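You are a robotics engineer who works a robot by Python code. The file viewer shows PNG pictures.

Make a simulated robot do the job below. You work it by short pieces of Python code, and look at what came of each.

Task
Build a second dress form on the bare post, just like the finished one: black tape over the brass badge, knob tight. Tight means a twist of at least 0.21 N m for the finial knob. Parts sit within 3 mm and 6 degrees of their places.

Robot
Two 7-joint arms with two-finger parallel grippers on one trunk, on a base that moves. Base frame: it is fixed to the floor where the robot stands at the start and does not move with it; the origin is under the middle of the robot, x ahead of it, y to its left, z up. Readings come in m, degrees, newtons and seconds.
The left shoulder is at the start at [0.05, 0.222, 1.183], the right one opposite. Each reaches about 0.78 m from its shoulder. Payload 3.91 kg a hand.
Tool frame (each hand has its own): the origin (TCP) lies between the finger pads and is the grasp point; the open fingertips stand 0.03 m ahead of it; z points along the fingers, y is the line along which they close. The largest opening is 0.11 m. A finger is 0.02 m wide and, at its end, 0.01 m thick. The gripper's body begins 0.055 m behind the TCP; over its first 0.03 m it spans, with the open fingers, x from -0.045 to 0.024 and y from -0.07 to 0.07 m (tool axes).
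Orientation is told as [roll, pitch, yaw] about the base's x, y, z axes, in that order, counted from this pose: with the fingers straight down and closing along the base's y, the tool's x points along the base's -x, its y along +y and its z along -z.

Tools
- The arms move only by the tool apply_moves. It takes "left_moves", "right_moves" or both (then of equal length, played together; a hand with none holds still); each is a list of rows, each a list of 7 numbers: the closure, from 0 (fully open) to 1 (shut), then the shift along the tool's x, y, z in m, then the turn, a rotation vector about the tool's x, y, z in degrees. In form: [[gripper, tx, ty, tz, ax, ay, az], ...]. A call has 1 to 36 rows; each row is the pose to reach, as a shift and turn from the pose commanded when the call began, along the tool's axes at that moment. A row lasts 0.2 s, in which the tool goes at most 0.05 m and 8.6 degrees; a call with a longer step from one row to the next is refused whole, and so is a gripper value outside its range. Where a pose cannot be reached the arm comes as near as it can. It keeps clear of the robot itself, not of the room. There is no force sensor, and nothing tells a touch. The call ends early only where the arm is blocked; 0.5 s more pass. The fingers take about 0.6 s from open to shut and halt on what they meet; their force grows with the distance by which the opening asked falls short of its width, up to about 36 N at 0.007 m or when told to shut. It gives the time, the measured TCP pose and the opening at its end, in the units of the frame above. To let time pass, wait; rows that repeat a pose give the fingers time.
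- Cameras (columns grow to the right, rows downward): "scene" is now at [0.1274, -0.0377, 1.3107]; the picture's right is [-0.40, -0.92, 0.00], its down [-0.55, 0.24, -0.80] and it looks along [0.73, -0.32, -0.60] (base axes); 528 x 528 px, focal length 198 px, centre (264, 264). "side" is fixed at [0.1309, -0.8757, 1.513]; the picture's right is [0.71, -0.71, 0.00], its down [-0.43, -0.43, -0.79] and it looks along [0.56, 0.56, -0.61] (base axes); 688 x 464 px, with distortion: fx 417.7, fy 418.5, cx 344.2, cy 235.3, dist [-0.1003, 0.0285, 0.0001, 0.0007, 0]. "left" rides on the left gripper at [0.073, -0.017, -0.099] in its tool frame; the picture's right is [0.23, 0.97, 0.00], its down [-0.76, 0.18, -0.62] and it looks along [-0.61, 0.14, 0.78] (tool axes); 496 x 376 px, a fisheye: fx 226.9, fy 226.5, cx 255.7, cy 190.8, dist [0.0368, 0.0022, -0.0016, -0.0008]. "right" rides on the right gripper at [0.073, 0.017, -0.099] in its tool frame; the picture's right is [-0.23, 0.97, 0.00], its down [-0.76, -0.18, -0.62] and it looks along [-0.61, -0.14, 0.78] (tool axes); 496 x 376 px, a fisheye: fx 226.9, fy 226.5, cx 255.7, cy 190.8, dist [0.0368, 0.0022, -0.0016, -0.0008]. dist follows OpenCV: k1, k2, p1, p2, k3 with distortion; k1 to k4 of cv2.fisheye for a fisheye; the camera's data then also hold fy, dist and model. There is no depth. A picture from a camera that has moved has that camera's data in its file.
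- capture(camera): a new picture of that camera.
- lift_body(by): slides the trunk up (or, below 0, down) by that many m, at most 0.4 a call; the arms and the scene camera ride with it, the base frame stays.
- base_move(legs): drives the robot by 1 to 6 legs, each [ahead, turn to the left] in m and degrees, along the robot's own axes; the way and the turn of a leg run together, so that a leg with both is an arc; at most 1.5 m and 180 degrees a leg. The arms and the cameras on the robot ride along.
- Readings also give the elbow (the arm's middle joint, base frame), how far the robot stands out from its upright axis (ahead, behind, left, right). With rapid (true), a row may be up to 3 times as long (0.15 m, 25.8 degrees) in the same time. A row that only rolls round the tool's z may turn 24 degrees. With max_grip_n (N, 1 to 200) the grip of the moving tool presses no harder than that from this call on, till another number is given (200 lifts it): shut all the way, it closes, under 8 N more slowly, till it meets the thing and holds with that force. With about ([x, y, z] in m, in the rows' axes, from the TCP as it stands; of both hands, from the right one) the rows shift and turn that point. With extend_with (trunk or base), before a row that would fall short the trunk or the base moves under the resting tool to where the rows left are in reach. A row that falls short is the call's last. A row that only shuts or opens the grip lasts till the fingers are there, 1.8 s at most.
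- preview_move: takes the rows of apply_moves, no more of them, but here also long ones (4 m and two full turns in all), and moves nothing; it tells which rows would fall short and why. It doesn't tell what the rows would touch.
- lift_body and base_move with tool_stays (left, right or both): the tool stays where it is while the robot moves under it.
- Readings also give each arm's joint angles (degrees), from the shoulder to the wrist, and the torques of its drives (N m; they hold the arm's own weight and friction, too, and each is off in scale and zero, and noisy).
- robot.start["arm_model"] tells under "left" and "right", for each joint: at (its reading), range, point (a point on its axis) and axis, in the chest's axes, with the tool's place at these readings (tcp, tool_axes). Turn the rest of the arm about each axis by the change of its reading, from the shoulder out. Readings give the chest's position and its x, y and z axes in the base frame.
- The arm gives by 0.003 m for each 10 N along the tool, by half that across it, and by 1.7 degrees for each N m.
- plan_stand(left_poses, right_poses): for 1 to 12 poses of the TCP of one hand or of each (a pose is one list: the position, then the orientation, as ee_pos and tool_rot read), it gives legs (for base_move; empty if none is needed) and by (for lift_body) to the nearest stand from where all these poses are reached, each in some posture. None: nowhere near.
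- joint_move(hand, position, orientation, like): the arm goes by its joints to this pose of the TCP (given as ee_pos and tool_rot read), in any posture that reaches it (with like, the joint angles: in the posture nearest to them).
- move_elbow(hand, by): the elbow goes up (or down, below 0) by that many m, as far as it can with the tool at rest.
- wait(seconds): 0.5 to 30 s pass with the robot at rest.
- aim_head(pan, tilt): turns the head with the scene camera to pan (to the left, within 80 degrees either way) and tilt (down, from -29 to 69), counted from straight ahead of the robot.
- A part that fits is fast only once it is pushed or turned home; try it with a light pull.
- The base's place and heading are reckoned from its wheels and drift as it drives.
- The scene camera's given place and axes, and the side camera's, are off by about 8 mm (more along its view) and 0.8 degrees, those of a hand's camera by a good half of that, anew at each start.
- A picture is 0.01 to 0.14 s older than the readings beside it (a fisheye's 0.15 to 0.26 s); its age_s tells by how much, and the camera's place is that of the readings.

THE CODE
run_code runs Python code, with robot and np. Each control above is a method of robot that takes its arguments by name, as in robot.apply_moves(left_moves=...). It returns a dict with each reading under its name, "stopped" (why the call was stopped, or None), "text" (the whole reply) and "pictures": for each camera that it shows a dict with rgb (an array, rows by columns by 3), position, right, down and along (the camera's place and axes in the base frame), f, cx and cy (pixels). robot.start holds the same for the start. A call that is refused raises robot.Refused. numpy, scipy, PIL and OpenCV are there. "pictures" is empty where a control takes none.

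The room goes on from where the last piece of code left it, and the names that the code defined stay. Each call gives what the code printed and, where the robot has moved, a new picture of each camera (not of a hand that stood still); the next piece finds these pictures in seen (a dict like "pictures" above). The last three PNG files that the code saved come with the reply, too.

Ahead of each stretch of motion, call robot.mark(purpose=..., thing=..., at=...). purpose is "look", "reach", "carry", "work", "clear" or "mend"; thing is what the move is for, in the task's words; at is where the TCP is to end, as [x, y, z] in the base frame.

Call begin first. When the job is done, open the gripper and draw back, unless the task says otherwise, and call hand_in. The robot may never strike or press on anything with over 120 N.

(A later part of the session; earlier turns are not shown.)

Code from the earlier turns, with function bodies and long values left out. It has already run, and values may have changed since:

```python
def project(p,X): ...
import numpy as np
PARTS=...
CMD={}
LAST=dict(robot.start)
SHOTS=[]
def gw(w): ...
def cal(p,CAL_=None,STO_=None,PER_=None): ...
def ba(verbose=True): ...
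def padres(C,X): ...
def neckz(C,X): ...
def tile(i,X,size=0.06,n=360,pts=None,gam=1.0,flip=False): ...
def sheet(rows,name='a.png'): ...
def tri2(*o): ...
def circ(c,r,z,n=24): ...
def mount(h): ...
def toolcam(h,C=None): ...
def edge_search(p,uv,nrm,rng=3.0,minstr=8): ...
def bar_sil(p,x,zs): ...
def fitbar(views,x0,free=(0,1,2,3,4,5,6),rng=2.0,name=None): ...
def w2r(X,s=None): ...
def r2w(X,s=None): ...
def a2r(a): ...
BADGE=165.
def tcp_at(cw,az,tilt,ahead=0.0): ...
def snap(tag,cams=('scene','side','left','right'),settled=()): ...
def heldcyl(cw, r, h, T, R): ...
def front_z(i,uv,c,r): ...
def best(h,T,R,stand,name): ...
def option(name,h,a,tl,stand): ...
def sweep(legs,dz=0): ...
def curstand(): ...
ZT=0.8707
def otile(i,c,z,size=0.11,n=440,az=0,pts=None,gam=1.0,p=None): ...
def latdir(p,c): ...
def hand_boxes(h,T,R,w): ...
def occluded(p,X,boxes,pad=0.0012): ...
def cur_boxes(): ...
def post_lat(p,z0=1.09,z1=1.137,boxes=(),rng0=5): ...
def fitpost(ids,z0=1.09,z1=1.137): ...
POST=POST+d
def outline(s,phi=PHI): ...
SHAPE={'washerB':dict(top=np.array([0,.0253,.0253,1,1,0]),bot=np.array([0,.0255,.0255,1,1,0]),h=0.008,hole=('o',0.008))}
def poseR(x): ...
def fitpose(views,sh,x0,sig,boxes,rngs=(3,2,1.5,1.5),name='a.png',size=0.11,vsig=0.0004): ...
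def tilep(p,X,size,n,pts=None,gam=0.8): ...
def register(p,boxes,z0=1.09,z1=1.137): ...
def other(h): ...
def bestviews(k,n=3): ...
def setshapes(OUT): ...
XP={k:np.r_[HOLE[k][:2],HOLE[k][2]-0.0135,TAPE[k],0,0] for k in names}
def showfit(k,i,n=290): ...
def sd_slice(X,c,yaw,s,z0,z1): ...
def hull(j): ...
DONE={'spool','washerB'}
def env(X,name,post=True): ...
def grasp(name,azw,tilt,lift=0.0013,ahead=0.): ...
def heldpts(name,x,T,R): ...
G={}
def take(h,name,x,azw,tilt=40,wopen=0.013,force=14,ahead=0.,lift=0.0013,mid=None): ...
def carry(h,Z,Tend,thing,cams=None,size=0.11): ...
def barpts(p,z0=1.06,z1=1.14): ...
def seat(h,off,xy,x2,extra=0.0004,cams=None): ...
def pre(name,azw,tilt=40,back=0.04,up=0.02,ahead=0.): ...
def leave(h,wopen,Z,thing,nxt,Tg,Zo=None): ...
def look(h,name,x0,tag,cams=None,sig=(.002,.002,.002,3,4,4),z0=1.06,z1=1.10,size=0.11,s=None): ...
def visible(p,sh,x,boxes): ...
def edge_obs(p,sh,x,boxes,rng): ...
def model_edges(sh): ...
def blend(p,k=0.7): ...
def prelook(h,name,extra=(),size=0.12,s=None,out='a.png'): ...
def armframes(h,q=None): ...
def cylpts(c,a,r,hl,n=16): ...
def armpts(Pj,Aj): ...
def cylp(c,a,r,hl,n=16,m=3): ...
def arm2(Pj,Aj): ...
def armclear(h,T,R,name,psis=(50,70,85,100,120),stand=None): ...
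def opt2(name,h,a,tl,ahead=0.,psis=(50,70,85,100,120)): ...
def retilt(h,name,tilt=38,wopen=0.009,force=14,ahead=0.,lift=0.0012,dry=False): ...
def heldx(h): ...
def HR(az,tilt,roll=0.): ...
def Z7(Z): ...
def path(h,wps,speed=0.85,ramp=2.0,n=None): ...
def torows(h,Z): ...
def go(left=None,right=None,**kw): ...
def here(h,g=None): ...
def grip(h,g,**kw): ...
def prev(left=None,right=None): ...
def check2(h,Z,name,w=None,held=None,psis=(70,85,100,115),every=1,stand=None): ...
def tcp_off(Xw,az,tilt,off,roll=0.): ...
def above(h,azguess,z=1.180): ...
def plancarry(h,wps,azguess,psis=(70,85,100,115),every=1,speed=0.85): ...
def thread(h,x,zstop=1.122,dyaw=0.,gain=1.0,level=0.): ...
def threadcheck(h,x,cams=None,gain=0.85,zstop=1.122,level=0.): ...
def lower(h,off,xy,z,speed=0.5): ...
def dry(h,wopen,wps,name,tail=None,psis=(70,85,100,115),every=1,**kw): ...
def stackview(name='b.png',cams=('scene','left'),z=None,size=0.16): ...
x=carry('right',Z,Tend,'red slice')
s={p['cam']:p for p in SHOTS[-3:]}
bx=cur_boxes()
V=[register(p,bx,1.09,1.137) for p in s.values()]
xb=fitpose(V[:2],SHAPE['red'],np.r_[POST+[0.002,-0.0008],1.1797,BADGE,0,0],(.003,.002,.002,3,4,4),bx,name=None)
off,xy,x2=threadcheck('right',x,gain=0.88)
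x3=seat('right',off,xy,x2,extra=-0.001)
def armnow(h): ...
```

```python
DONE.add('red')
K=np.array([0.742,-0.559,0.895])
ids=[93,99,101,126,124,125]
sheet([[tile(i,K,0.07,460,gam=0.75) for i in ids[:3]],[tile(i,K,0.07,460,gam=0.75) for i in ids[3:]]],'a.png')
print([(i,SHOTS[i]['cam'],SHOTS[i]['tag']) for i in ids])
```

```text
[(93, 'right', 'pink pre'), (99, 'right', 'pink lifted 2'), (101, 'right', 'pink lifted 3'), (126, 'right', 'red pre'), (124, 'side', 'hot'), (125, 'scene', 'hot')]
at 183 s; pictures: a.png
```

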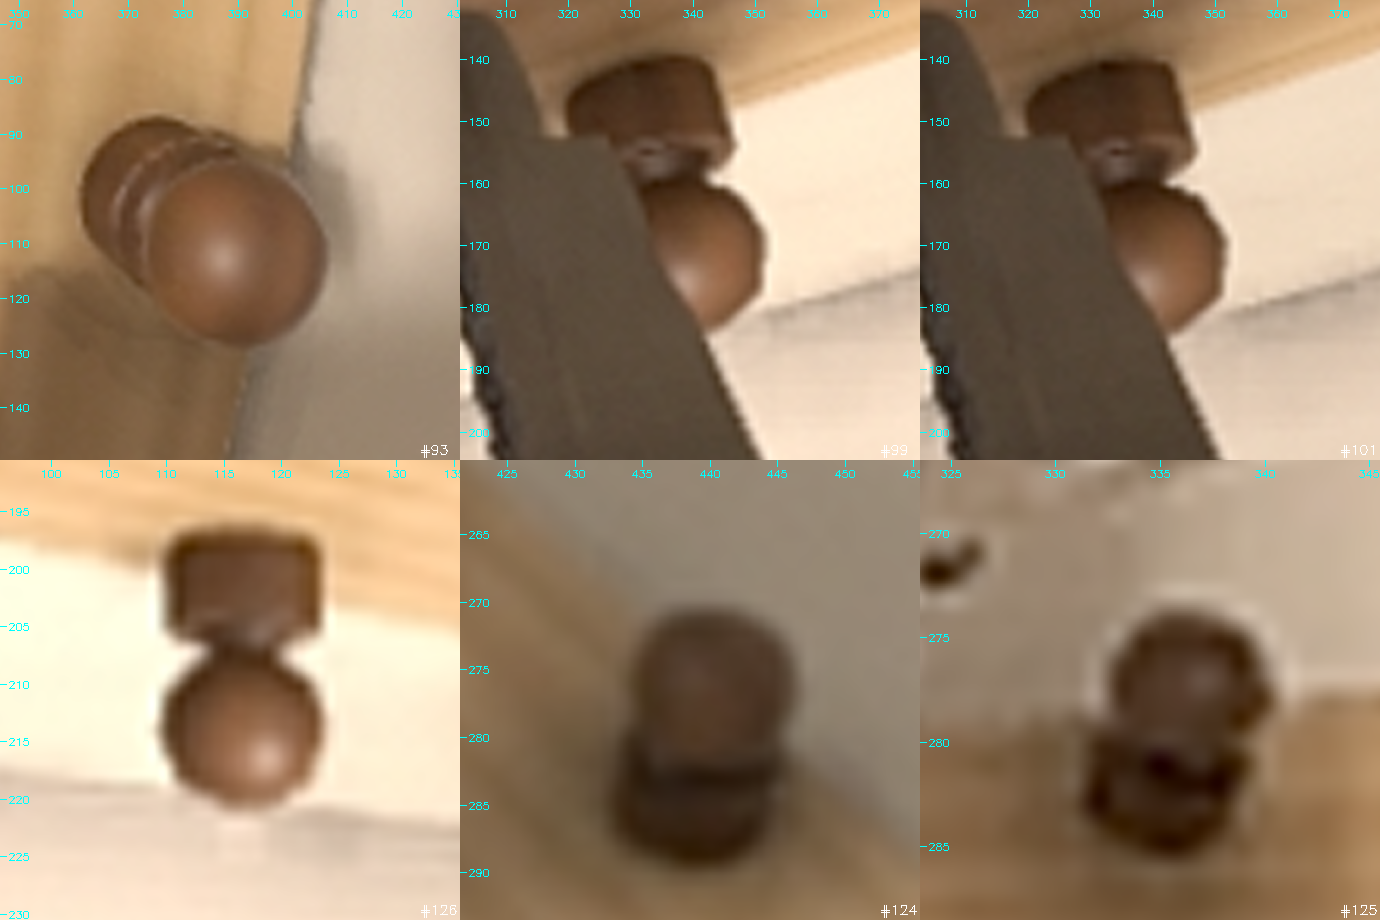

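```python
obs=[(93,(389.6,111.8)),(126,(116.6,213.9)),(124,(440.2,276.4)),(125,(336.3,277.4)),(101,(338.9,171.5))]
r=tri2(*obs); print(r)
B=np.array(r[0] if isinstance(r,tuple) else r)
for i,uv in obs: print(i,project(cal(SHOTS[i]),B)[0].round(1),uv)
p=cal(SHOTS[93]); n3=latdir(p,B); print('px per mm 93',np.linalg.norm(project(p,B+0.001*n3)-project(p,B)))
p=cal(SHOTS[126]); n3=latdir(p,B); print('px per mm 126',np.linalg.norm(project(p,B+0.001*n3)-project(p,B)), project(p,[[B[0],B[1],ZT+z] for z in (0,0.014,0.016,0.018,0.03,0.042,0.044)]).round(1))
```

```text
(array([ 0.7407, -0.5601,  0.8985]), [array([1. , 0.1]), array([-0.4, -0.4]), array([-0.4,  0.1]), array([0.1, 0.2]), array([0.8, 1. ])])
93 [390.6 111.9] (389.6, 111.8)
126 [116.2 213.5] (116.6, 213.9)
124 [439.8 276.5] (440.2, 276.4)
125 [336.4 277.6] (336.3, 277.4)
101 [339.7 172.5] (338.9, 171.5)
px per mm 93 1.234103474539571
px per mm 126 0.5485941673795817 [[116.2 198.2]
 [116.1 205.9]
 [116.1 207. ]
 [116.2 208.1]
 [116.2 214.7]
 [116.3 221.4]
 [116.4 222.6]]
at 183 s; pictures: none, as the robot has not moved
```

```python
PARTS['knob']=(0.7407,-0.5601,None,0.026,0.026,0.041)
c=CMD['right']; a=XP['cream'][3]; Tp,Tg,w=pre('cream',a,38,back=0.012,up=0.035); g=gw(w+0.016); print(Tp,Tg,w)
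Z=dry('right',0.078,[(c['T']+[0.006,-0.0015,0.05],c['az'],38,gw(0.078)),(c['T']+[0.008,-0.004,0.155],c['az']-2,38,gw(0.078)),((0.592,-0.17,1.255),118,32,g),((0.585,-0.38,1.262),32,24,g),((0.62,-0.56,1.15),-52,28,g),(Tp,a2r(a),38,g)],'cream',tail=[np.r_[Tg,a2r(a),38,g]],speed=0.95)
```

```text
[ 0.6778 -0.6636  0.9461] [ 0.6763 -0.6709  0.9016] 0.06755121214105464
 0 [ 0.594 -0.048  1.048]  165 38 post 5 stack 7 tab 147 | q4 71 q6 -89 q7 -105 mg [10 18 25 19] arm [23 17 27 61]
 1 [ 0.598 -0.049  1.076]  165 38 post 9 stack 24 tab 175 | q4 70 q6 -92 q7 -104 mg [ 8 16 23 18] arm [23 27 35 75]
 2 [ 0.6   -0.05   1.122]  165 38 post 29 stack 70 tab 221 | q4 69 q6 -96 q7 -102 mg [ 5 12 19 15] arm [27 28 58 97]
 3 [ 0.601 -0.051  1.169]  164 38 post 31 stack 116 tab 268 | q4 68 q6 -99 q7 -99 mg [ 2  9 15 12] arm [ 40  41  84 121]
 4 [ 0.6   -0.06   1.211]  160 37 post 33 stack 158 tab 310 | q4 68 q6 -100 q7 -94 mg [ 2  8 14  9] arm [ 35  62 107 143]
 5 [ 0.599 -0.08   1.228]  152 36 post 38 stack 175 tab 327 | q4 75 q6 -97 q7 -87 mg [ 5 12 18  8] arm [ 34  78 119 155]
 6 [ 0.597 -0.101  1.238]  144 35 post 51 ref 149 tab 337 | q4 81 q6 -93 q7 -80 mg [ 8 15 18  7] arm [ 48  91 131 163]
 7 [ 0.595 -0.122  1.246]  136 34 post 68 ref 126 tab 344 | q4 87 q6 -89 q7 -74 mg [11 19 19  7] arm [ 65 106 143 171]
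 8 [ 0.594 -0.143  1.251]  128 33 post 84 ref 112 tab 349 | q4 91 q6 -86 q7 -68 mg [13 21 19  8] arm [ 82 121 154 177]
 9 [ 0.592 -0.164  1.254]  120 32 post 103 ref 107 tab 353 | q4 96 q6 -83 q7 -62 mg [15 24 20  9] arm [100 136 164 182]
10 [ 0.591 -0.184  1.256]  112 31 ref 102 post 124 tab 354 | q4 100 q6 -81 q7 -56 mg [17 26 21 10] arm [117 149 169 184]
11 [ 0.59  -0.204  1.257]  104 30 ref 101 post 145 tab 355 | q4 103 q6 -79 q7 -50 mg [18 28 23 11] arm [133 156 161 184]
12 [ 0.589 -0.224  1.258]   96 29 ref 106 post 168 tab 356 | q4 106 q6 -77 q7 -44 mg [19 29 24 13] arm [148 148 159 186]
13 [ 0.589 -0.244  1.259]   88 28 ref 100 post 188 tab 357 | q4 109 q6 -76 q7 -37 mg [19 29 26 10] arm [146 145 163 191]
14 [ 0.588 -0.264  1.26 ]   80 27 ref 76 post 201 tab 357 | q4 111 q6 -75 q7 -31 mg [19 30 23  4] arm [143 146 170 197]
15 [ 0.587 -0.283  1.261]   72 26 ref 54 post 214 tab 358 | q4 113 q6 -75 q7 -26 mg [19 30 17 -1] arm [141 152 180 205]
16 [ 0.586 -0.303  1.261]   64 25 ref 38 post 226 tab 358 | q4 114 q6 -75 q7 -20 mg [18 30 10 -7] arm [141 160 192 214]
17 [ 0.586 -0.322  1.261]   56 25 ref 35 post 239 tab 359 | q4 115 q6 -75 q7 -14 mg [ 18  28   3 -12] arm [145 168 203 222]
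18 [ 0.585 -0.341  1.262]   48 24 ref 39 post 253 tab 359 | q4 116 q6 -75 q7 -8 mg [  17   22   -4 -110] arm [150 178 208 231]
19 [ 0.585 -0.36   1.262]   40 24 ref 48 hot 259 tab 359 | q4 116 q6 -75 q7 -2 mg [  17   14 -114 -106] arm [158 185 211 239]
20 [ 0.585 -0.379  1.262]   32 24 ref 62 hot 244 tab 359 | q4 117 q6 -75 q7 3 mg [  16    5 -109 -103] arm [165 188 213 238]
21 [ 0.585 -0.397  1.261]   24 24 ref 62 hot 229 tab 358 | q4 117 q6 -75 q7 9 mg [  15   -3 -104 -100] arm [168 190 213 234]
22 [ 0.587 -0.415  1.257]   16 24 ref 56 hot 217 tab 354 | q4 117 q6 -75 q7 16 mg [  15   -9 -101  -98] arm [170 190 211 230]
23 [ 0.589 -0.432  1.25 ]    8 24 ref 51 hot 206 tab 348 | q4 118 q6 -75 q7 23 mg [  14 -110  -98  -97] arm [171 188 207 223]
24 [ 0.591 -0.45   1.242]    0 24 ref 52 hot 197 tab 339 | q4 118 q6 -76 q7 30 mg [  13 -106  -97  -96] arm [169 184 201 216]
25 [ 0.595 -0.467  1.231]   -7 25 ref 61 hot 184 tab 329 | q4 118 q6 -76 q7 37 mg [  13 -103  -96  -97] arm [167 180 194 207]
26 [ 0.599 -0.484  1.219]  -15 25 ref 75 hot 169 tab 317 | q4 118 q6 -76 q7 45 mg [  12 -101  -96  -98] arm [163 174 186 198]
27 [ 0.603 -0.501  1.206]  -23 25 ref 88 hot 155 tab 303 | q4 118 q6 -77 q7 53 mg [  11 -101  -97  -99] arm [159 168 178 189]
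28 [ 0.607 -0.517  1.191]  -31 26 ref 97 hot 141 tab 289 | q4 117 q6 -78 q7 60 mg [  10 -104 -100 -102] arm [154 161 169 178]
29 [ 0.612 -0.534  1.175]  -39 27 ref 102 hot 127 tab 273 | q4 116 q6 -80 q7 68 mg [   9 -111 -104 -106] arm [147 153 160 166]
30 [ 0.617 -0.551  1.159]  -47 27 ref 110 hot 112 tab 256 | q4 114 q6 -81 q7 75 mg [   9   -5 -109 -110] arm [140 144 150 152]
31 [ 0.623 -0.568  1.141]  -55 28 ref 92 hot 99 tab 239 | q4 111 q6 -83 q7 82 mg [  8  19 -26 -30] arm [133 134 138 139]
32 [ 0.63  -0.585  1.118]  -63 29 ref 81 hot 87 tab 215 | q4 107 q6 -84 q7 89 mg [  8  19 -17 -31] arm [125 124 124 124]
33 [ 0.638 -0.602  1.088]  -71 30 ref 71 hot 76 tab 186 | q4 103 q6 -85 q7 96 mg [  9  18   1 -23] arm [114 112 112 112]
34 [ 0.647 -0.618  1.055]  -79 32 hot 66 ref 77 tab 153 | q4 97 q6 -86 q7 102 mg [ 11  19  23 -11] arm [109 106 106 108]
35 [ 0.658 -0.634  1.017]  -87 34 hot 58 ref 94 tab 116 | q4 88 q6 -86 q7 108 mg [13 20 28  5] arm [106 100  98 101]
36 [ 0.669 -0.651  0.978]  -95 36 hot 50 rim 73 tab 77 | q4 77 q6 -86 q7 112 mg [16 21 29 20] arm [105  97  94  97]
37 [ 0.675 -0.66   0.954]  -99 37 hot 44 rim 50 tab 53 | q4 68 q6 -85 q7 114 mg [18 23 29 27] arm [106  98  95  98]
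38 [ 0.678 -0.664  0.946] -101 38 hot 41 rim 43 tab 45 | q4 65 q6 -85 q7 114 mg [19 24 30 29] arm [107 100  97  99]
39 [ 0.676 -0.671  0.902] -101 38 rim 7 knob 12 tab 1 | q4 58 q6 -80 q7 114 mg [26 30 35 36] arm [110 103 100 102]
40 rows: every row is in reach
at 183 s; pictures: scene, side
```

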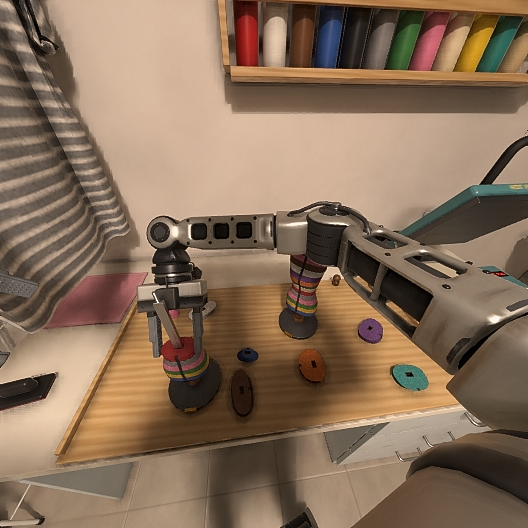

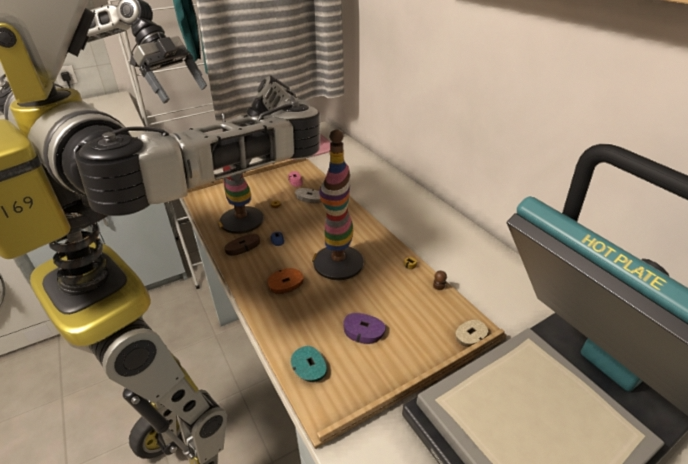

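```python
def leave(h,wopen,Z,thing,nxt,Tg,Zo=None,**kw):
    robot.mark(purpose='clear',thing=thing,at=list(Z[2][:3])); grip(h,gw(wopen))
    robot.mark(purpose='reach',thing=nxt,at=list(Tg))
    return go(**({h:Z} if Zo is None else {h:Z,other(h):Zo}),**kw)
g0=CMD['right']['g']; CMD['right']['g']=gw(0.078)
Z=path('right',[(c['T']+[0.006,-0.0015,0.05],c['az'],38,gw(0.078)),(c['T']+[0.008,-0.004,0.16],c['az']-2,38,gw(0.078)),((0.592,-0.17,1.26),118,32,g),((0.585,-0.38,1.266),32,24,g),((0.62,-0.56,1.15),-52,28,g),(Tp,a2r(a),38,g)],ramp=2.5,n=36); CMD['right']['g']=g0
print(np.abs(np.diff(Z,axis=0)).max(0))
leave('right',0.078,Z,'red slice','cream slice',Tg,rapid=True)
x,s=prelook('right','cream',extra=('side',)); print(x,XP['cream'])
stackview();
```

```text
[0.0119 0.0229 0.0511 8.7827 2.1587 0.0127 0.    ]
right at [ 0.5912 -0.0486  1.0378] az,tilt [165.7  38. ] err mm [-1.6 -0.4 -0.9] rot [-0.   -0.   -0.03] w 0.0781 q [85.4, 9.5, -93.1, 71.7, 124.0, -92.7, -101.8] elbow [0.5613, -0.328, 1.2139] chest [0.2086, -0.0883, 1.2401]
right at [ 0.6776 -0.6638  0.9454] az,tilt [-101.5   38.2] err mm [-0.2 -0.2 -0.7] rot [-0.2   0.04 -0.14] w 0.0829 q [85.8, 59.2, -115.7, 63.7, 64.5, -77.8, 118.9] elbow [0.4399, -0.5505, 1.224] chest [0.2079, -0.0876, 1.243]
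right #137 TCP by camera data - cmd mm [ 1.9  0.6 -1.2] [-0.14  0.01 -0.17]
fit-x0: mm [-1.9 -0.6  0.3] deg [0.4 0.  0.1] sd [0.5 0.5 0.3] [0.7 0.2 0.2] [(137, 106, 0.12), (138, 71, 0.11)]
[   0.67     -0.6824    0.8707 -100.9858    0.0202    0.0531] [   0.6719   -0.6818    0.8704 -101.4004    0.        0.    ]
left #140 TCP by camera data - cmd mm [ 0.8 -0.4  0.7] [ 0.03 -0.22 -0.21]
at 191 s; pictures: scene, right, side, a.png, b.png
```

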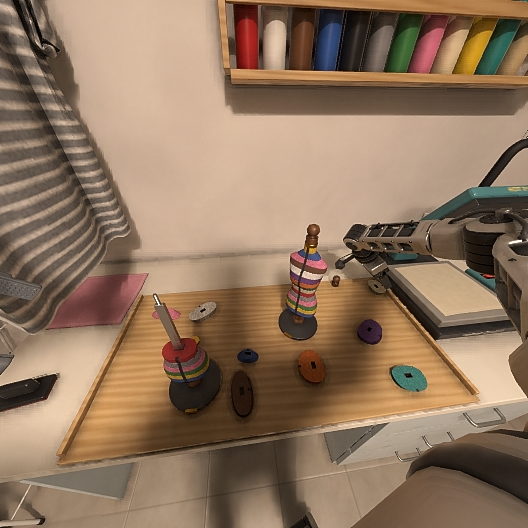

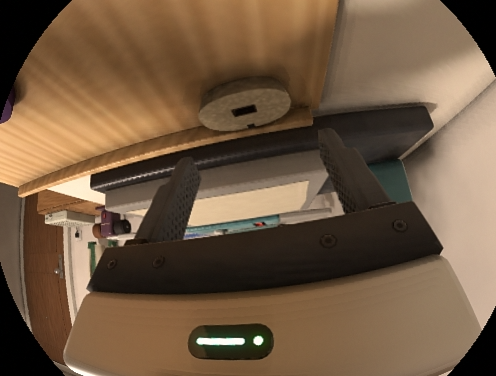

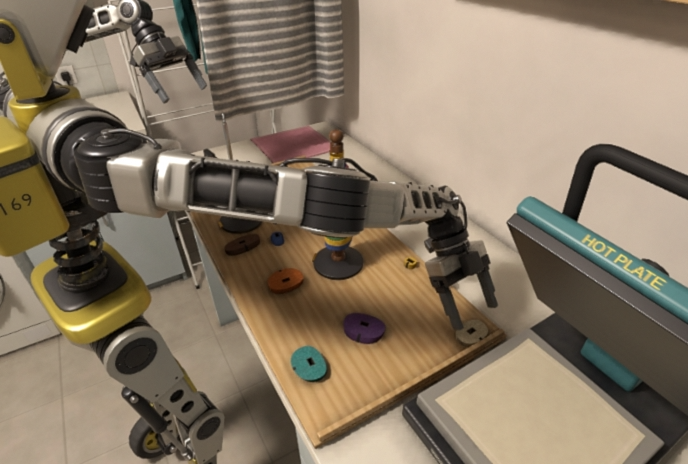

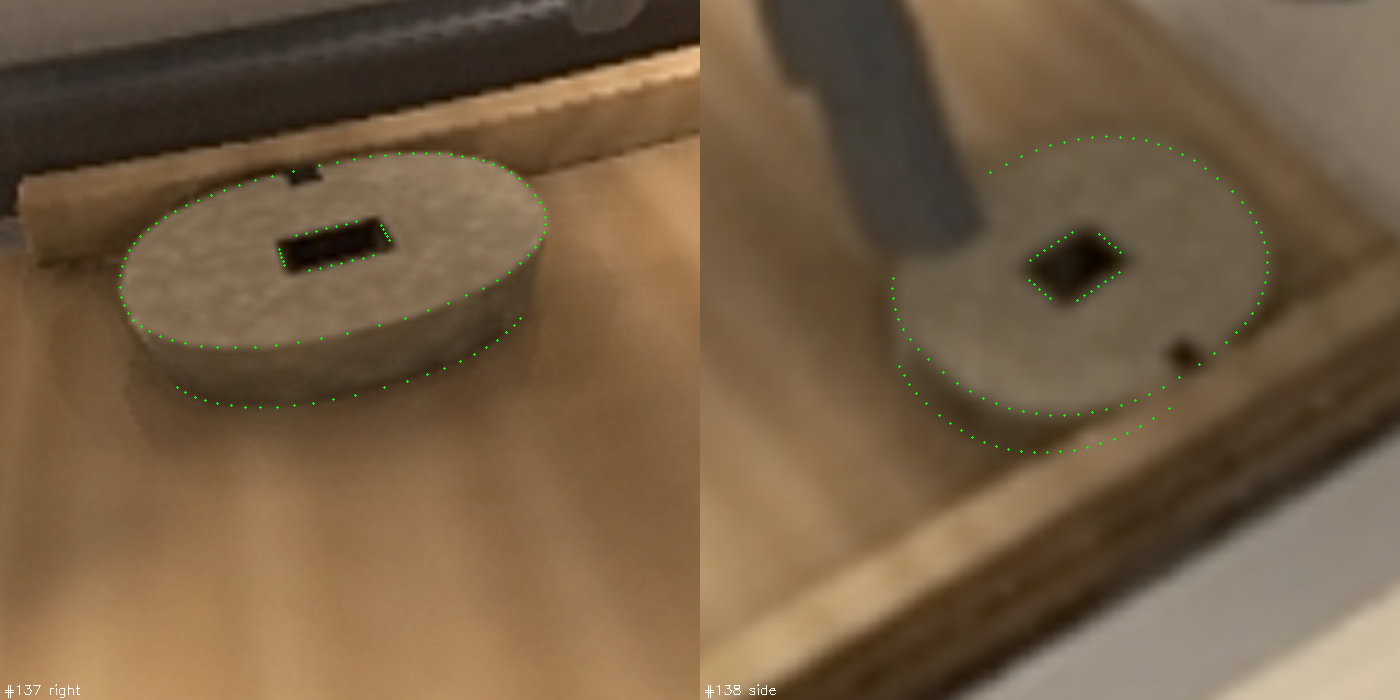

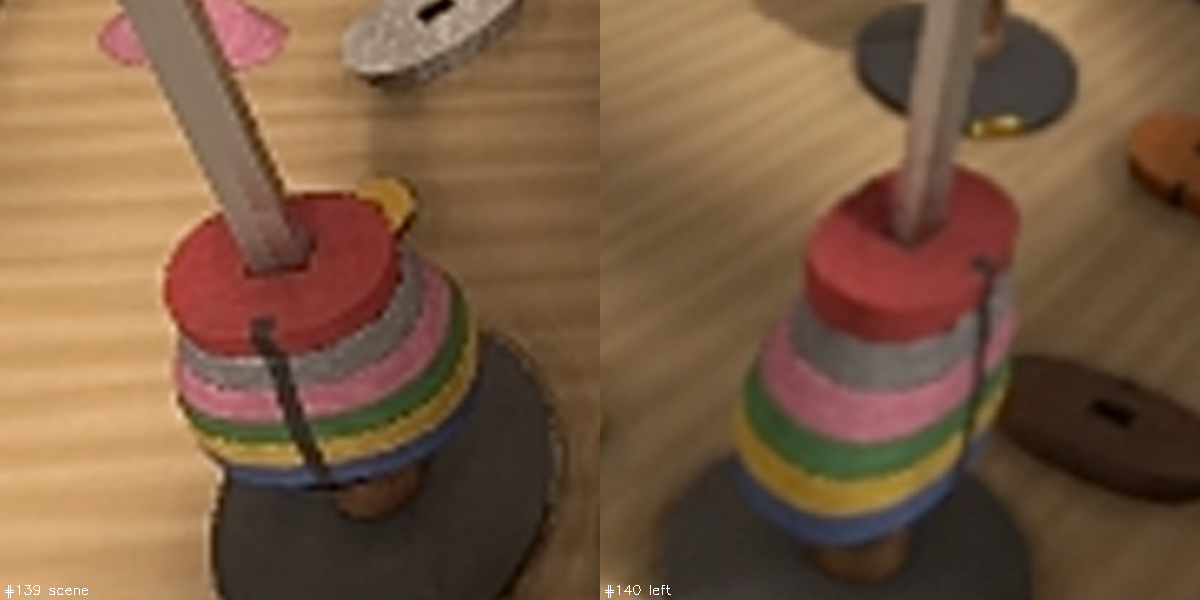

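```python
take('right','cream',x,x[3],tilt=38,wopen=0.013,force=14,lift=0.003,mid=np.array([0.0003,0.0015,0.018]))
c=CMD['right']
wps=[(c['T']+[0,0.003,0.04],c['az'],38,1),((0.62,-0.565,1.15),-52,28,1),((0.585,-0.38,1.272),32,25,1),((0.592,-0.17,1.258),118,32,1)]
Z,Tend=plancarry('right',wps,165,speed=1.0,every=2)
Ta,az=above('right',165); Z=path('right',wps+[(Ta,az,38,1)],ramp=3,n=36); print(np.abs(np.diff(Z,axis=0)).max(0))
```

```text
right at [ 0.6729 -0.6712  0.9016] az,tilt [-100.8   38.1] err mm [-2.2  0.  -1.7] rot [-0.11 -0.06  0.1 ] w 0.0805 q [82.1, 56.4, -119.9, 58.8, 67.0, -71.0, 119.9] elbow [0.4519, -0.5399, 1.2052] chest [0.2087, -0.0883, 1.2402]
right at [ 0.6729 -0.6712  0.9017] az,tilt [-100.8   38.1] err mm [-2.2  0.  -1.6] rot [-0.11 -0.06  0.1 ] w 0.0663 q [82.1, 56.4, -119.9, 58.9, 67.0, -71.0, 119.9] elbow [0.4534, -0.5401, 1.2033] chest [0.2088, -0.0883, 1.2402]
expected width 0.0676
 0 [ 0.675 -0.671  0.912] -100 38 rim 11 knob 22 tab 11 held:rim 2 | q4 59 q6 -80 q7 114 mg [25 29 34 35] arm [109 102  99 100]
 2 [ 0.673 -0.662  0.977]  -99 37 hot 44 rim 68 tab 76 held:hot 38 | q4 70 q6 -87 q7 113 mg [16 21 28 24] arm [103  95  93  96]
 4 [ 0.654 -0.629  1.058]  -84 33 hot 62 ref 88 tab 156 held:hot 64 | q4 92 q6 -88 q7 104 mg [10 17 27 -5] arm [106 101 101 106]
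 6 [ 0.634 -0.597  1.111]  -67 30 ref 80 hot 83 tab 209 held:hot 91 | q4 105 q6 -85 q7 91 mg [  9  19 -10 -28] arm [120 118 121 123]
 8 [ 0.619 -0.563  1.153]  -50 27 ref 106 hot 108 tab 250 held:hot 121 | q4 112 q6 -81 q7 77 mg [   9   -3 -110 -112] arm [136 138 143 150]
10 [ 0.609 -0.526  1.19 ]  -33 26 ref 102 hot 135 tab 287 held:ref 133 | q4 116 q6 -78 q7 62 mg [  11 -101  -99 -102] arm [152 158 165 174]
12 [ 0.599 -0.489  1.223]  -16 26 ref 88 hot 164 tab 320 held:ref 101 | q4 118 q6 -76 q7 45 mg [ 12 -98 -95 -97] arm [164 174 185 196]
14 [ 0.592 -0.452  1.249]    0 25 ref 63 hot 195 tab 347 held:ref 74 | q4 118 q6 -75 q7 29 mg [  14 -103  -95  -95] arm [171 186 203 217]
16 [ 0.587 -0.414  1.267]   17 25 ref 64 hot 216 tab 364 held:ref 57 | q4 117 q6 -75 q7 15 mg [  15 -113 -100  -97] arm [172 192 214 233]
18 [ 0.585 -0.375  1.272]   34 25 ref 64 hot 247 tab 369 held:ref 46 | q4 116 q6 -75 q7 1 mg [  17    4 -108 -102] arm [166 190 216 241]
20 [ 0.586 -0.335  1.271]   51 25 ref 46 post 255 tab 369 held:ref 43 | q4 115 q6 -75 q7 -10 mg [  18   22   -3 -110] arm [150 178 211 236]
22 [ 0.587 -0.294  1.269]   68 26 ref 54 post 225 tab 367 held:ref 57 | q4 113 q6 -75 q7 -23 mg [19 30 12 -5] arm [142 158 189 217]
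24 [ 0.589 -0.252  1.266]   84 28 ref 95 post 196 tab 364 held:ref 88 | q4 109 q6 -76 q7 -35 mg [19 29 26  7] arm [146 146 168 200]
26 [ 0.591 -0.21   1.262]  101 30 ref 106 post 155 tab 360 held:ref 127 | q4 104 q6 -78 q7 -48 mg [18 28 23 11] arm [143 154 161 189]
28 [ 0.592 -0.168  1.258]  118 32 ref 109 post 110 tab 356 held:post 103 | q4 97 q6 -83 q7 -60 mg [15 24 20  9] arm [106 141 169 186]
30 [ 0.593 -0.125  1.247]  135 34 post 70 ref 124 tab 345 held:post 63 | q4 88 q6 -89 q7 -73 mg [11 19 19  8] arm [ 68 110 146 173]
32 [ 0.594 -0.082  1.229]  152 36 post 35 stack 175 tab 327 held:post 29 | q4 77 q6 -96 q7 -86 mg [ 5 12 19  8] arm [ 35  80 121 157]
34 [ 0.595 -0.053  1.215]  163 37 post 33 stack 161 tab 314 held:post 24 | q4 67 q6 -102 q7 -96 mg [ 0  7 12  9] arm [ 41  65 111 148]
35 [ 0.595 -0.049  1.213]  165 38 post 35 stack 160 tab 312 held:post 22 | q4 66 q6 -103 q7 -97 mg [-1  6 11  9] arm [ 44  64 109 147]
 0 [ 0.595 -0.049  1.163]  165 38 post 26 stack 110 tab 262 | q4 70 q6 -98 q7 -99 mg [ 3 10 16 12] arm [ 39  39  82 121]
 1 [ 0.595 -0.049  1.127]  165 38 post 26 stack 74 tab 226 | q4 71 q6 -95 q7 -100 mg [ 5 13 20 14] arm [ 28  29  61 102]
 2 [ 0.595 -0.049  1.091]  165 38 post 7 stack 38 tab 190 | q4 72 q6 -92 q7 -102 mg [ 8 16 23 17] arm [22 29 43 83]
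 3 [ 0.595 -0.049  1.056]  165 38 stack 4 post 5 tab 155 | q4 71 q6 -89 q7 -104 mg [10 18 25 19] arm [22 18 30 66]
40 rows: every row is in reach
[0.0105 0.0218 0.0458 8.5049 2.0204 0.     0.    ]
at 194 s; pictures: scene, right, side
```

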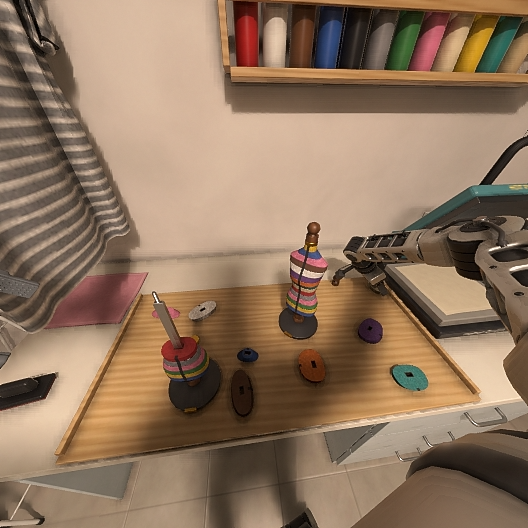

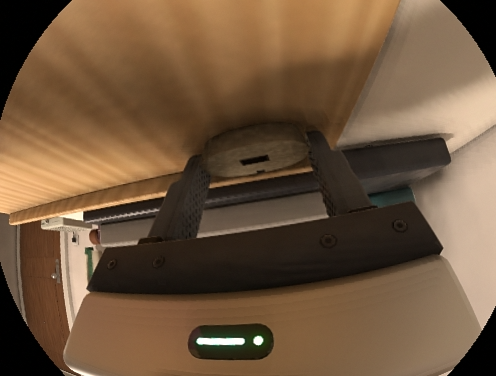

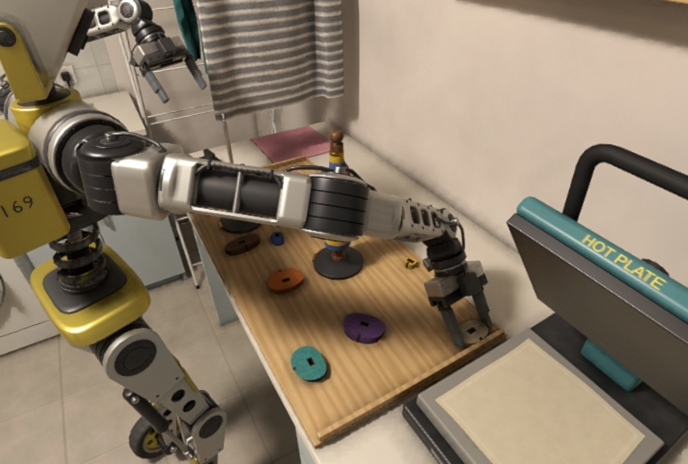

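```python
def carry(h,Z,Tend,thing,cams=None,size=0.11,**kw):
    robot.mark(purpose='carry',thing=thing,at=list(Tend)); go(**{h:Z},**kw)
    return look(h,G[h]['name'],np.r_[POST+[0.0015,-0.0005],1.180,BADGE,0,0],'above',cams,z0=1.09,z1=1.137,size=size)
x=carry('right',Z,Tend,'cream slice',rapid=True); print(x,((x[:2]-POST)*1000).round(1))
```

```text
right at [ 0.5936 -0.0489  1.2132] az,tilt [165.1  38.1] err mm [-1.3  0.   0.3] rot [ 0.03  0.1  -0.11] w 0.0662 q [102.1, 7.9, -84.8, 66.5, 137.3, -106.7, -93.4] elbow [0.5605, -0.3184, 1.303] chest [0.2075, -0.0876, 1.242]
right #141 TCP by camera data - cmd mm [0.4 0.4 0.1] [ 0.03  0.11 -0.09]
left #143 TCP by camera data - cmd mm [ 0.8 -0.5  0.6] [ 0.04 -0.2  -0.22]
  #141 right post off by -0.4 mm (dir -112), width +0.8
  #142 scene post off by -0.4 mm (dir 106), width +0.6
  #143 left post off by -1.1 mm (dir 13), width +1.9
fit-x0: mm [ 0.2 -0.1  1.7] deg [ 0.4 -0.2 -0.9] sd [0.3 0.2 0.4] [0.5 0.2 0.3] [(141, 99, 0.23), (142, 101, 0.21), (143, 37, 0.46)]
[  0.5847  -0.0475   1.1817 165.3654  -0.2033  -0.8528] [ 1.7 -0.6]
at 201 s; pictures: scene, right, side, a.png
```

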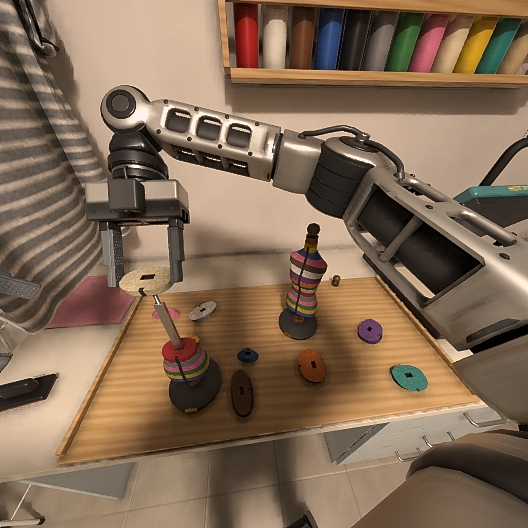

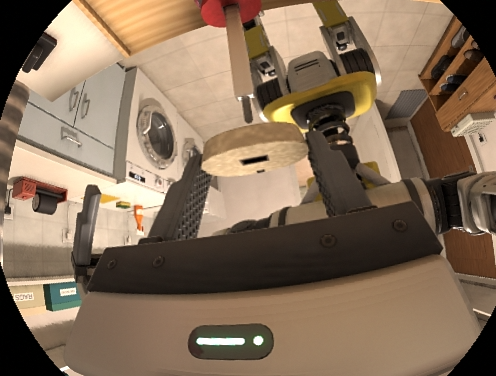

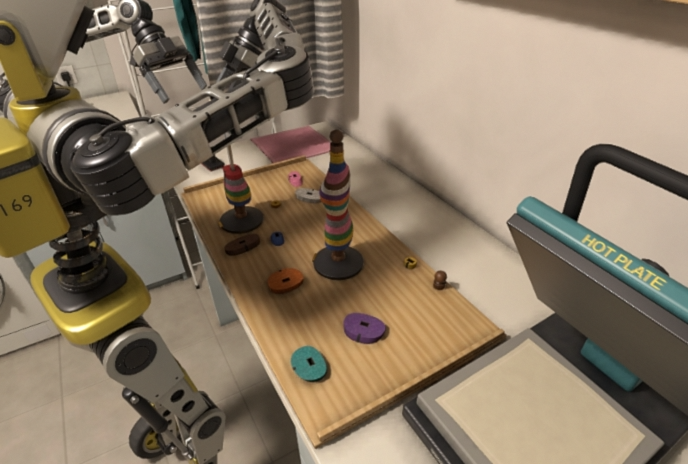

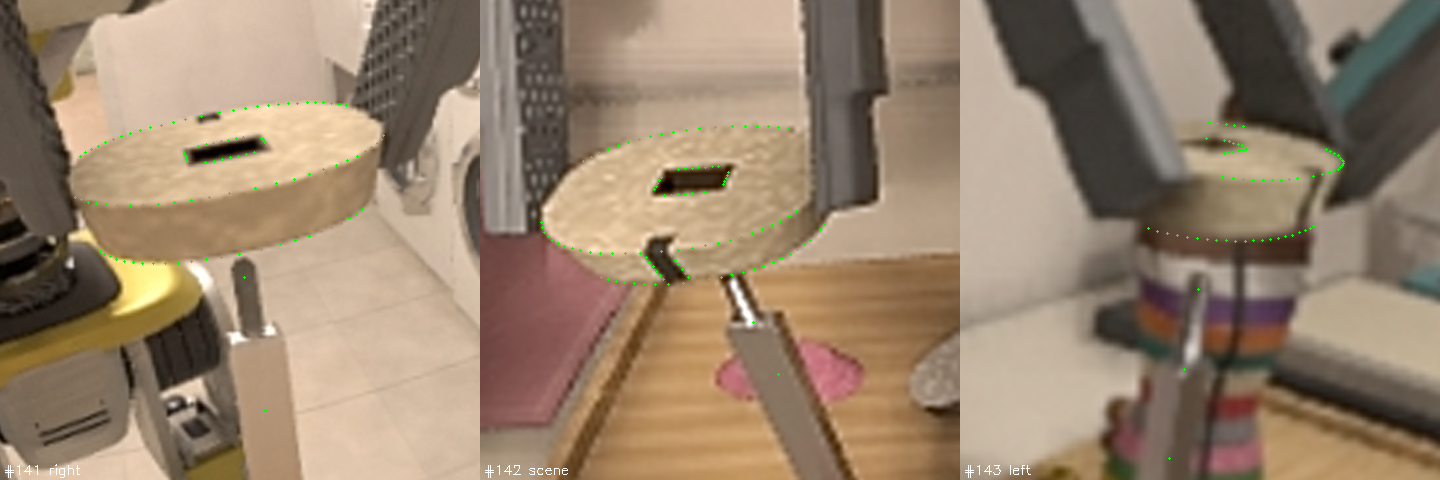

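```python
def place(h,x,extra=-0.001,gain=0.88,cams=None,level=0.):
    off,xy,x2=threadcheck(h,x,gain=gain,cams=cams,level=level); print('in',x2,((x2[:2]-POST)*1000).round(1))
    import shutil; shutil.copy('a.png','b.png')
    if abs(x2[2]-1.122)<0.0035 and np.hypot(x2[4],x2[5])<3 and np.linalg.norm(x2[:2]-POST)<0.002 and abs(LAST[h+'_gripper_width']-SHOTS[-4 if False else -3].get('w',0))<0.001:
        x3=seat(h,off,xy,x2,extra=extra); print('seat',x3); armnow(h)
    else: print('NOT LOWERED')
    return off,xy,x2
x[:2]=POST+[0.0021,-0.0006]
off,xy,x2=place('right',x,extra=-0.0005)
```

```text
right at [ 0.5926 -0.048   1.1537] az,tilt [165.   38.1] err mm [-0.5  0.4  0.4] rot [0.03 0.1  0.01] w 0.0662 q [96.2, 9.6, -87.6, 71.3, 132.8, -100.8, -95.3] elbow [0.5657, -0.3274, 1.2789] chest [0.2086, -0.0891, 1.2422]
right #144 TCP by camera data - cmd mm [-0.1  0.8 -0.8] [0.02 0.06 0.01]
left #146 TCP by camera data - cmd mm [ 0.8 -0.5  0.5] [ 0.03 -0.2  -0.23]
  #144 right post off by -0.7 mm (dir -112), width +0.4
  #145 scene post off by -0.1 mm (dir 106), width +0.8
  #146 left post off by -0.9 mm (dir 13), width +1.1
fit-x0: mm [-0.4  0.   0.6] deg [ 0.2 -0.2 -1. ] sd [0.3 0.2 0.4] [0.8 0.2 0.3] [(144, 91, 0.29), (145, 88, 0.3), (146, 61, 0.27)]
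in [  0.5825  -0.0469   1.1226 165.2428  -0.164   -0.9977] [-0.4  0. ]
right at [ 0.5923 -0.0488  1.0548] az,tilt [165.1  38.2] err mm [-0.9 -0.4  2.2] rot [-0.1   0.23  0.13] w 0.0662 q [87.9, 9.8, -93.7, 71.9, 126.8, -93.1, -101.1] elbow [0.5621, -0.3272, 1.2254] chest [0.2077, -0.0892, 1.2375]
right #147 TCP by camera data - cmd mm [-0.6  0.5  1.6] [0.09 0.17 0.08]
fit-x0: mm [-2.   0.5  1.4] deg [-0.2 -0.2 -0.8] sd [0.6 0.5 0.6] [1.1 0.4 0.4] [(147, 84, 0.27), (148, 43, 0.29)]
seat [  0.5809  -0.0464   1.0232 164.8094  -0.1866  -0.8471]
{'wrist': {'post': 82, 'ref': 219}, 'fore': {'post': 84, 'ref': 26}, 'elbow': {'post': 236, 'ref': 27}, 'upper': {'post': 245, 'ref': 103}}
at 205 s; pictures: scene, right, side, b.png, a.png
```

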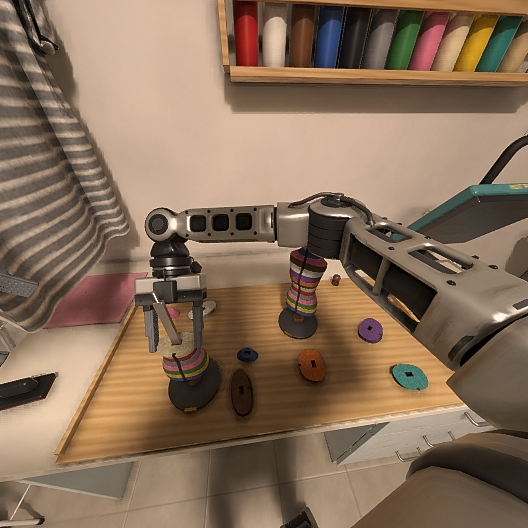

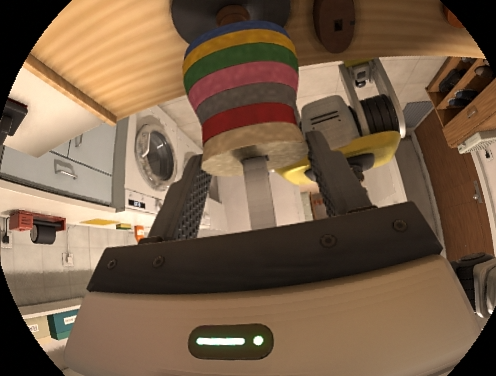

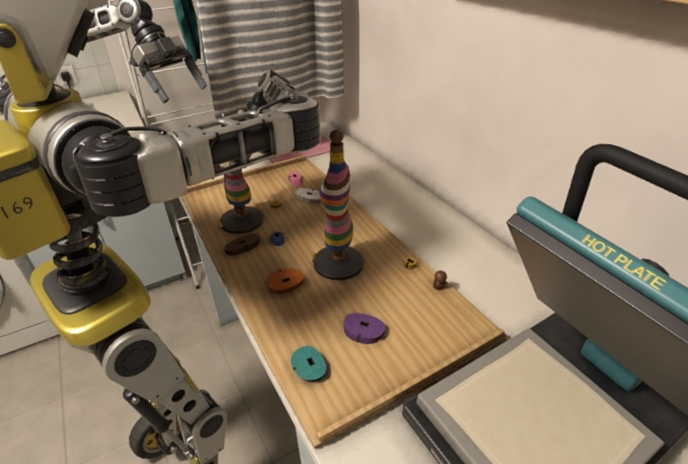

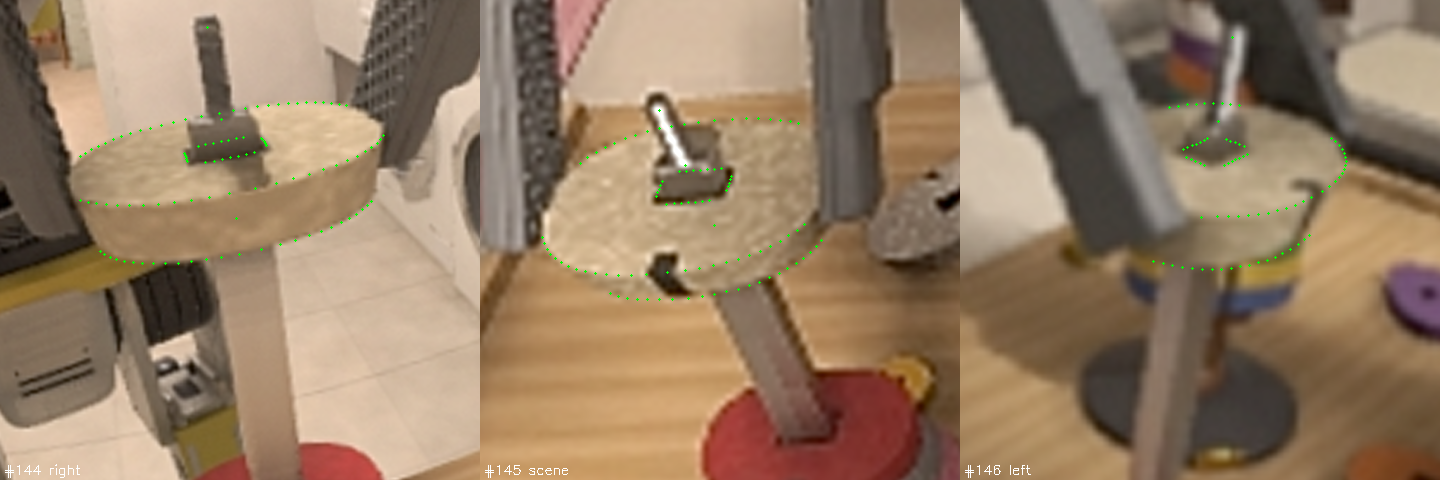

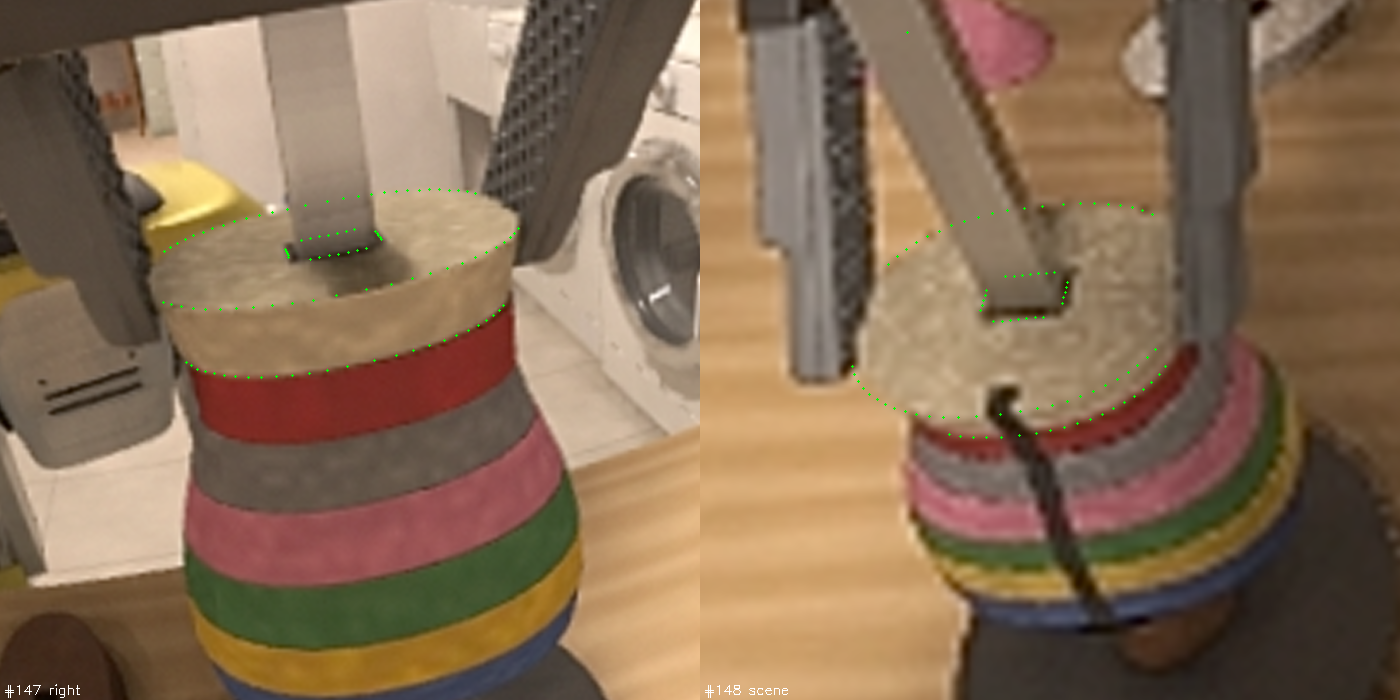

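```python
DONE.add('cream')
c=CMD['right']; a=XP['teal'][3]-90; Tp,Tg,w=pre('teal',a,38,back=0.025,up=0.025); g=gw(w+0.016); print(Tp,Tg,w)
wo=0.084
Z=dry('right',wo,[(c['T']+[0.006,-0.0015,0.05],c['az'],38,gw(wo)),(c['T']+[0.007,-0.005,0.15],c['az']-3,38,gw(wo)),((0.565,-0.165,1.215),120,36,g),((0.52,-0.30,1.115),85,34,g),((0.47,-0.43,1.02),75,35,g),(Tp,a2r(a),38,g)],'teal',tail=[np.r_[Tg,a2r(a),38,g]],speed=0.9)
opt2('teal','right',a,38,psis=(70,85,100))
```

```text
[ 0.4008 -0.5379  0.9463] [ 0.4054 -0.5232  0.9016] 0.056658566098449395
 0 [ 0.595 -0.049  1.061]  164 38 post 5 stack 8 tab 160 | q4 71 q6 -90 q7 -104 mg [10 18 25 18] arm [22 20 31 68]
 1 [ 0.598 -0.049  1.087]  164 38 post 10 stack 21 tab 186 | q4 70 q6 -92 q7 -103 mg [ 8 15 22 17] arm [22 29 40 80]
 2 [ 0.6   -0.051  1.13 ]  164 38 post 34 stack 63 tab 229 | q4 69 q6 -96 q7 -101 mg [ 5 12 19 14] arm [ 28  30  62 101]
 3 [ 0.6   -0.052  1.173]  163 38 post 34 stack 106 tab 272 | q4 68 q6 -99 q7 -98 mg [ 2  9 15 11] arm [ 40  43  86 123]
 4 [ 0.599 -0.057  1.206]  159 37 post 35 stack 139 tab 305 | q4 69 q6 -100 q7 -94 mg [ 2  9 15  9] arm [ 35  59 104 140]
 5 [ 0.594 -0.075  1.21 ]  152 37 post 24 stack 143 tab 309 | q4 76 q6 -94 q7 -87 mg [ 7 14 19  8] arm [ 29  67 107 143]
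 6 [ 0.588 -0.094  1.212]  145 37 post 23 ref 138 tab 311 | q4 84 q6 -89 q7 -81 mg [11 19 19  8] arm [ 36  73 112 145]
 7 [ 0.582 -0.114  1.214]  137 36 post 32 ref 105 tab 312 | q4 91 q6 -84 q7 -75 mg [15 23 19  8] arm [ 45  83 118 145]
 8 [ 0.575 -0.134  1.214]  130 36 post 47 ref 78 tab 313 | q4 98 q6 -80 q7 -69 mg [18 27 20  8] arm [ 58  94 124 145]
 9 [ 0.568 -0.156  1.215]  122 36 ref 64 post 68 tab 314 | q4 104 q6 -76 q7 -63 mg [21 30 20  8] arm [ 74 106 129 144]
10 [ 0.56  -0.179  1.212]  115 35 ref 56 post 91 tab 311 | q4 110 q6 -73 q7 -58 mg [23 32 21  9] arm [ 91 116 132 134]
11 [ 0.553 -0.202  1.199]  108 35 ref 57 post 115 tab 298 | q4 116 q6 -69 q7 -54 mg [26 27 24 11] arm [100 117 121 121]
12 [ 0.545 -0.227  1.18 ]  100 34 ref 72 post 141 tab 278 | q4 122 q6 -65 q7 -49 mg [21 21 21  5] arm [105 108 108 107]
13 [ 0.536 -0.255  1.154]   93 34 ref 45 post 173 tab 252 | q4 128 q6 -61 q7 -46 mg [15 15 15 -9] arm [ 98  98  99 100]
14 [ 0.525 -0.286  1.126]   87 34 ref 51 stack 196 tab 224 | q4 132 q6 -58 q7 -46 mg [ 11  11 -12 -27] arm [101 102 104 107]
15 [ 0.513 -0.319  1.101]   82 34 ref 44 orange 186 tab 199 | q4 134 q6 -57 q7 -49 mg [   9    9  -94 -107] arm [120 122 126 132]
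16 [ 0.502 -0.352  1.077]   79 34 ref 50 orange 162 tab 175 | q4 134 q6 -57 q7 -55 mg [  9  -1 -62 -92] arm [153 154 157 157]
17 [ 0.489 -0.385  1.052]   77 34 ref 69 orange 143 tab 151 | q4 132 q6 -58 q7 -61 mg [ 11  -3 -44 -79] arm [177 177 177 175]
18 [ 0.476 -0.418  1.028]   75 34 ref 93 purple 130 tab 127 | q4 129 q6 -60 q7 -69 mg [ 15  -3 -34 -66] arm [159 159 159 160]
19 [ 0.459 -0.451  1.005]   74 35 purple 98 ref 119 tab 104 | q4 124 q6 -62 q7 -77 mg [ 16  -3 -27 -56] arm [142 142 143 145]
20 [ 0.44  -0.483  0.983]   73 36 purple 73 rim 127 tab 82 | q4 119 q6 -65 q7 -85 mg [ 14  -2 -22 -46] arm [137 138 140 145]
21 [ 0.419 -0.514  0.962]   72 37 purple 62 rim 98 tab 61 | q4 112 q6 -69 q7 -94 mg [ 14  -1 -18 -39] arm [148 149 153 153]
22 [ 0.405 -0.532  0.95 ]   72 37 purple 66 rim 84 tab 49 | q4 108 q6 -71 q7 -99 mg [ 14   0 -15 -34] arm [158 158 156 151]
23 [ 0.401 -0.538  0.946]   72 38 purple 69 rim 80 tab 45 | q4 106 q6 -72 q7 -101 mg [ 14   1 -15 -33] arm [158 158 156 151]
24 [ 0.405 -0.523  0.902]   72 38 rim 35 purple 49 tab 1 | q4 104 q6 -68 q7 -101 mg [ 18   7  -7 -23] arm [122 123 124 127]
25 rows: every row is in reach
===== teal right 72.6802721904709 > 75 tilt 38 w 0.0567
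pick [ 0.405 -0.523  0.902] hand [('rim', 35), ('purple', 50), ('hot', 80)]
  psi70 mg18 wrist/hot 122 q=[-48, 37, 49, 105, 93, -92, -96]
  psi85 mg6 wrist/hot 122 q=[-59, 45, 47, 105, 103, -80, -98]
  psi100 mg-6 wrist/hot 123 q=[-73, 53, 47, 105, 113, -68, -102]
above [ 0.577 -0.055  1.211] hand [('post', 25), ('stack', 144), ('ref', 177)]
  psi70 mg26 fore/ref 54 q=[85, 28, -59, 118, 89, -81, 16]
  psi85 mg26 fore/ref 104 q=[99, 33, -74, 118, 97, -68, 16]
  psi100 mg26 fore/ref 149 q=[114, 35, -91, 118, 106, -55, 13]
seat [ 0.577 -0.055  1.066] hand [('post', 2), ('stack', 7), ('pbase', 94)]
  psi70 mg21 fore/ref 36 q=[67, 33, -70, 123, 69, -69, 13]
  psi85 mg21 fore/ref 47 q=[82, 35, -86, 123, 74, -56, 17]
  psi100 mg21 fore/ref 57 q=[98, 34, -103, 123, 78, -43, 22]
at 205 s; pictures: scene, side
```

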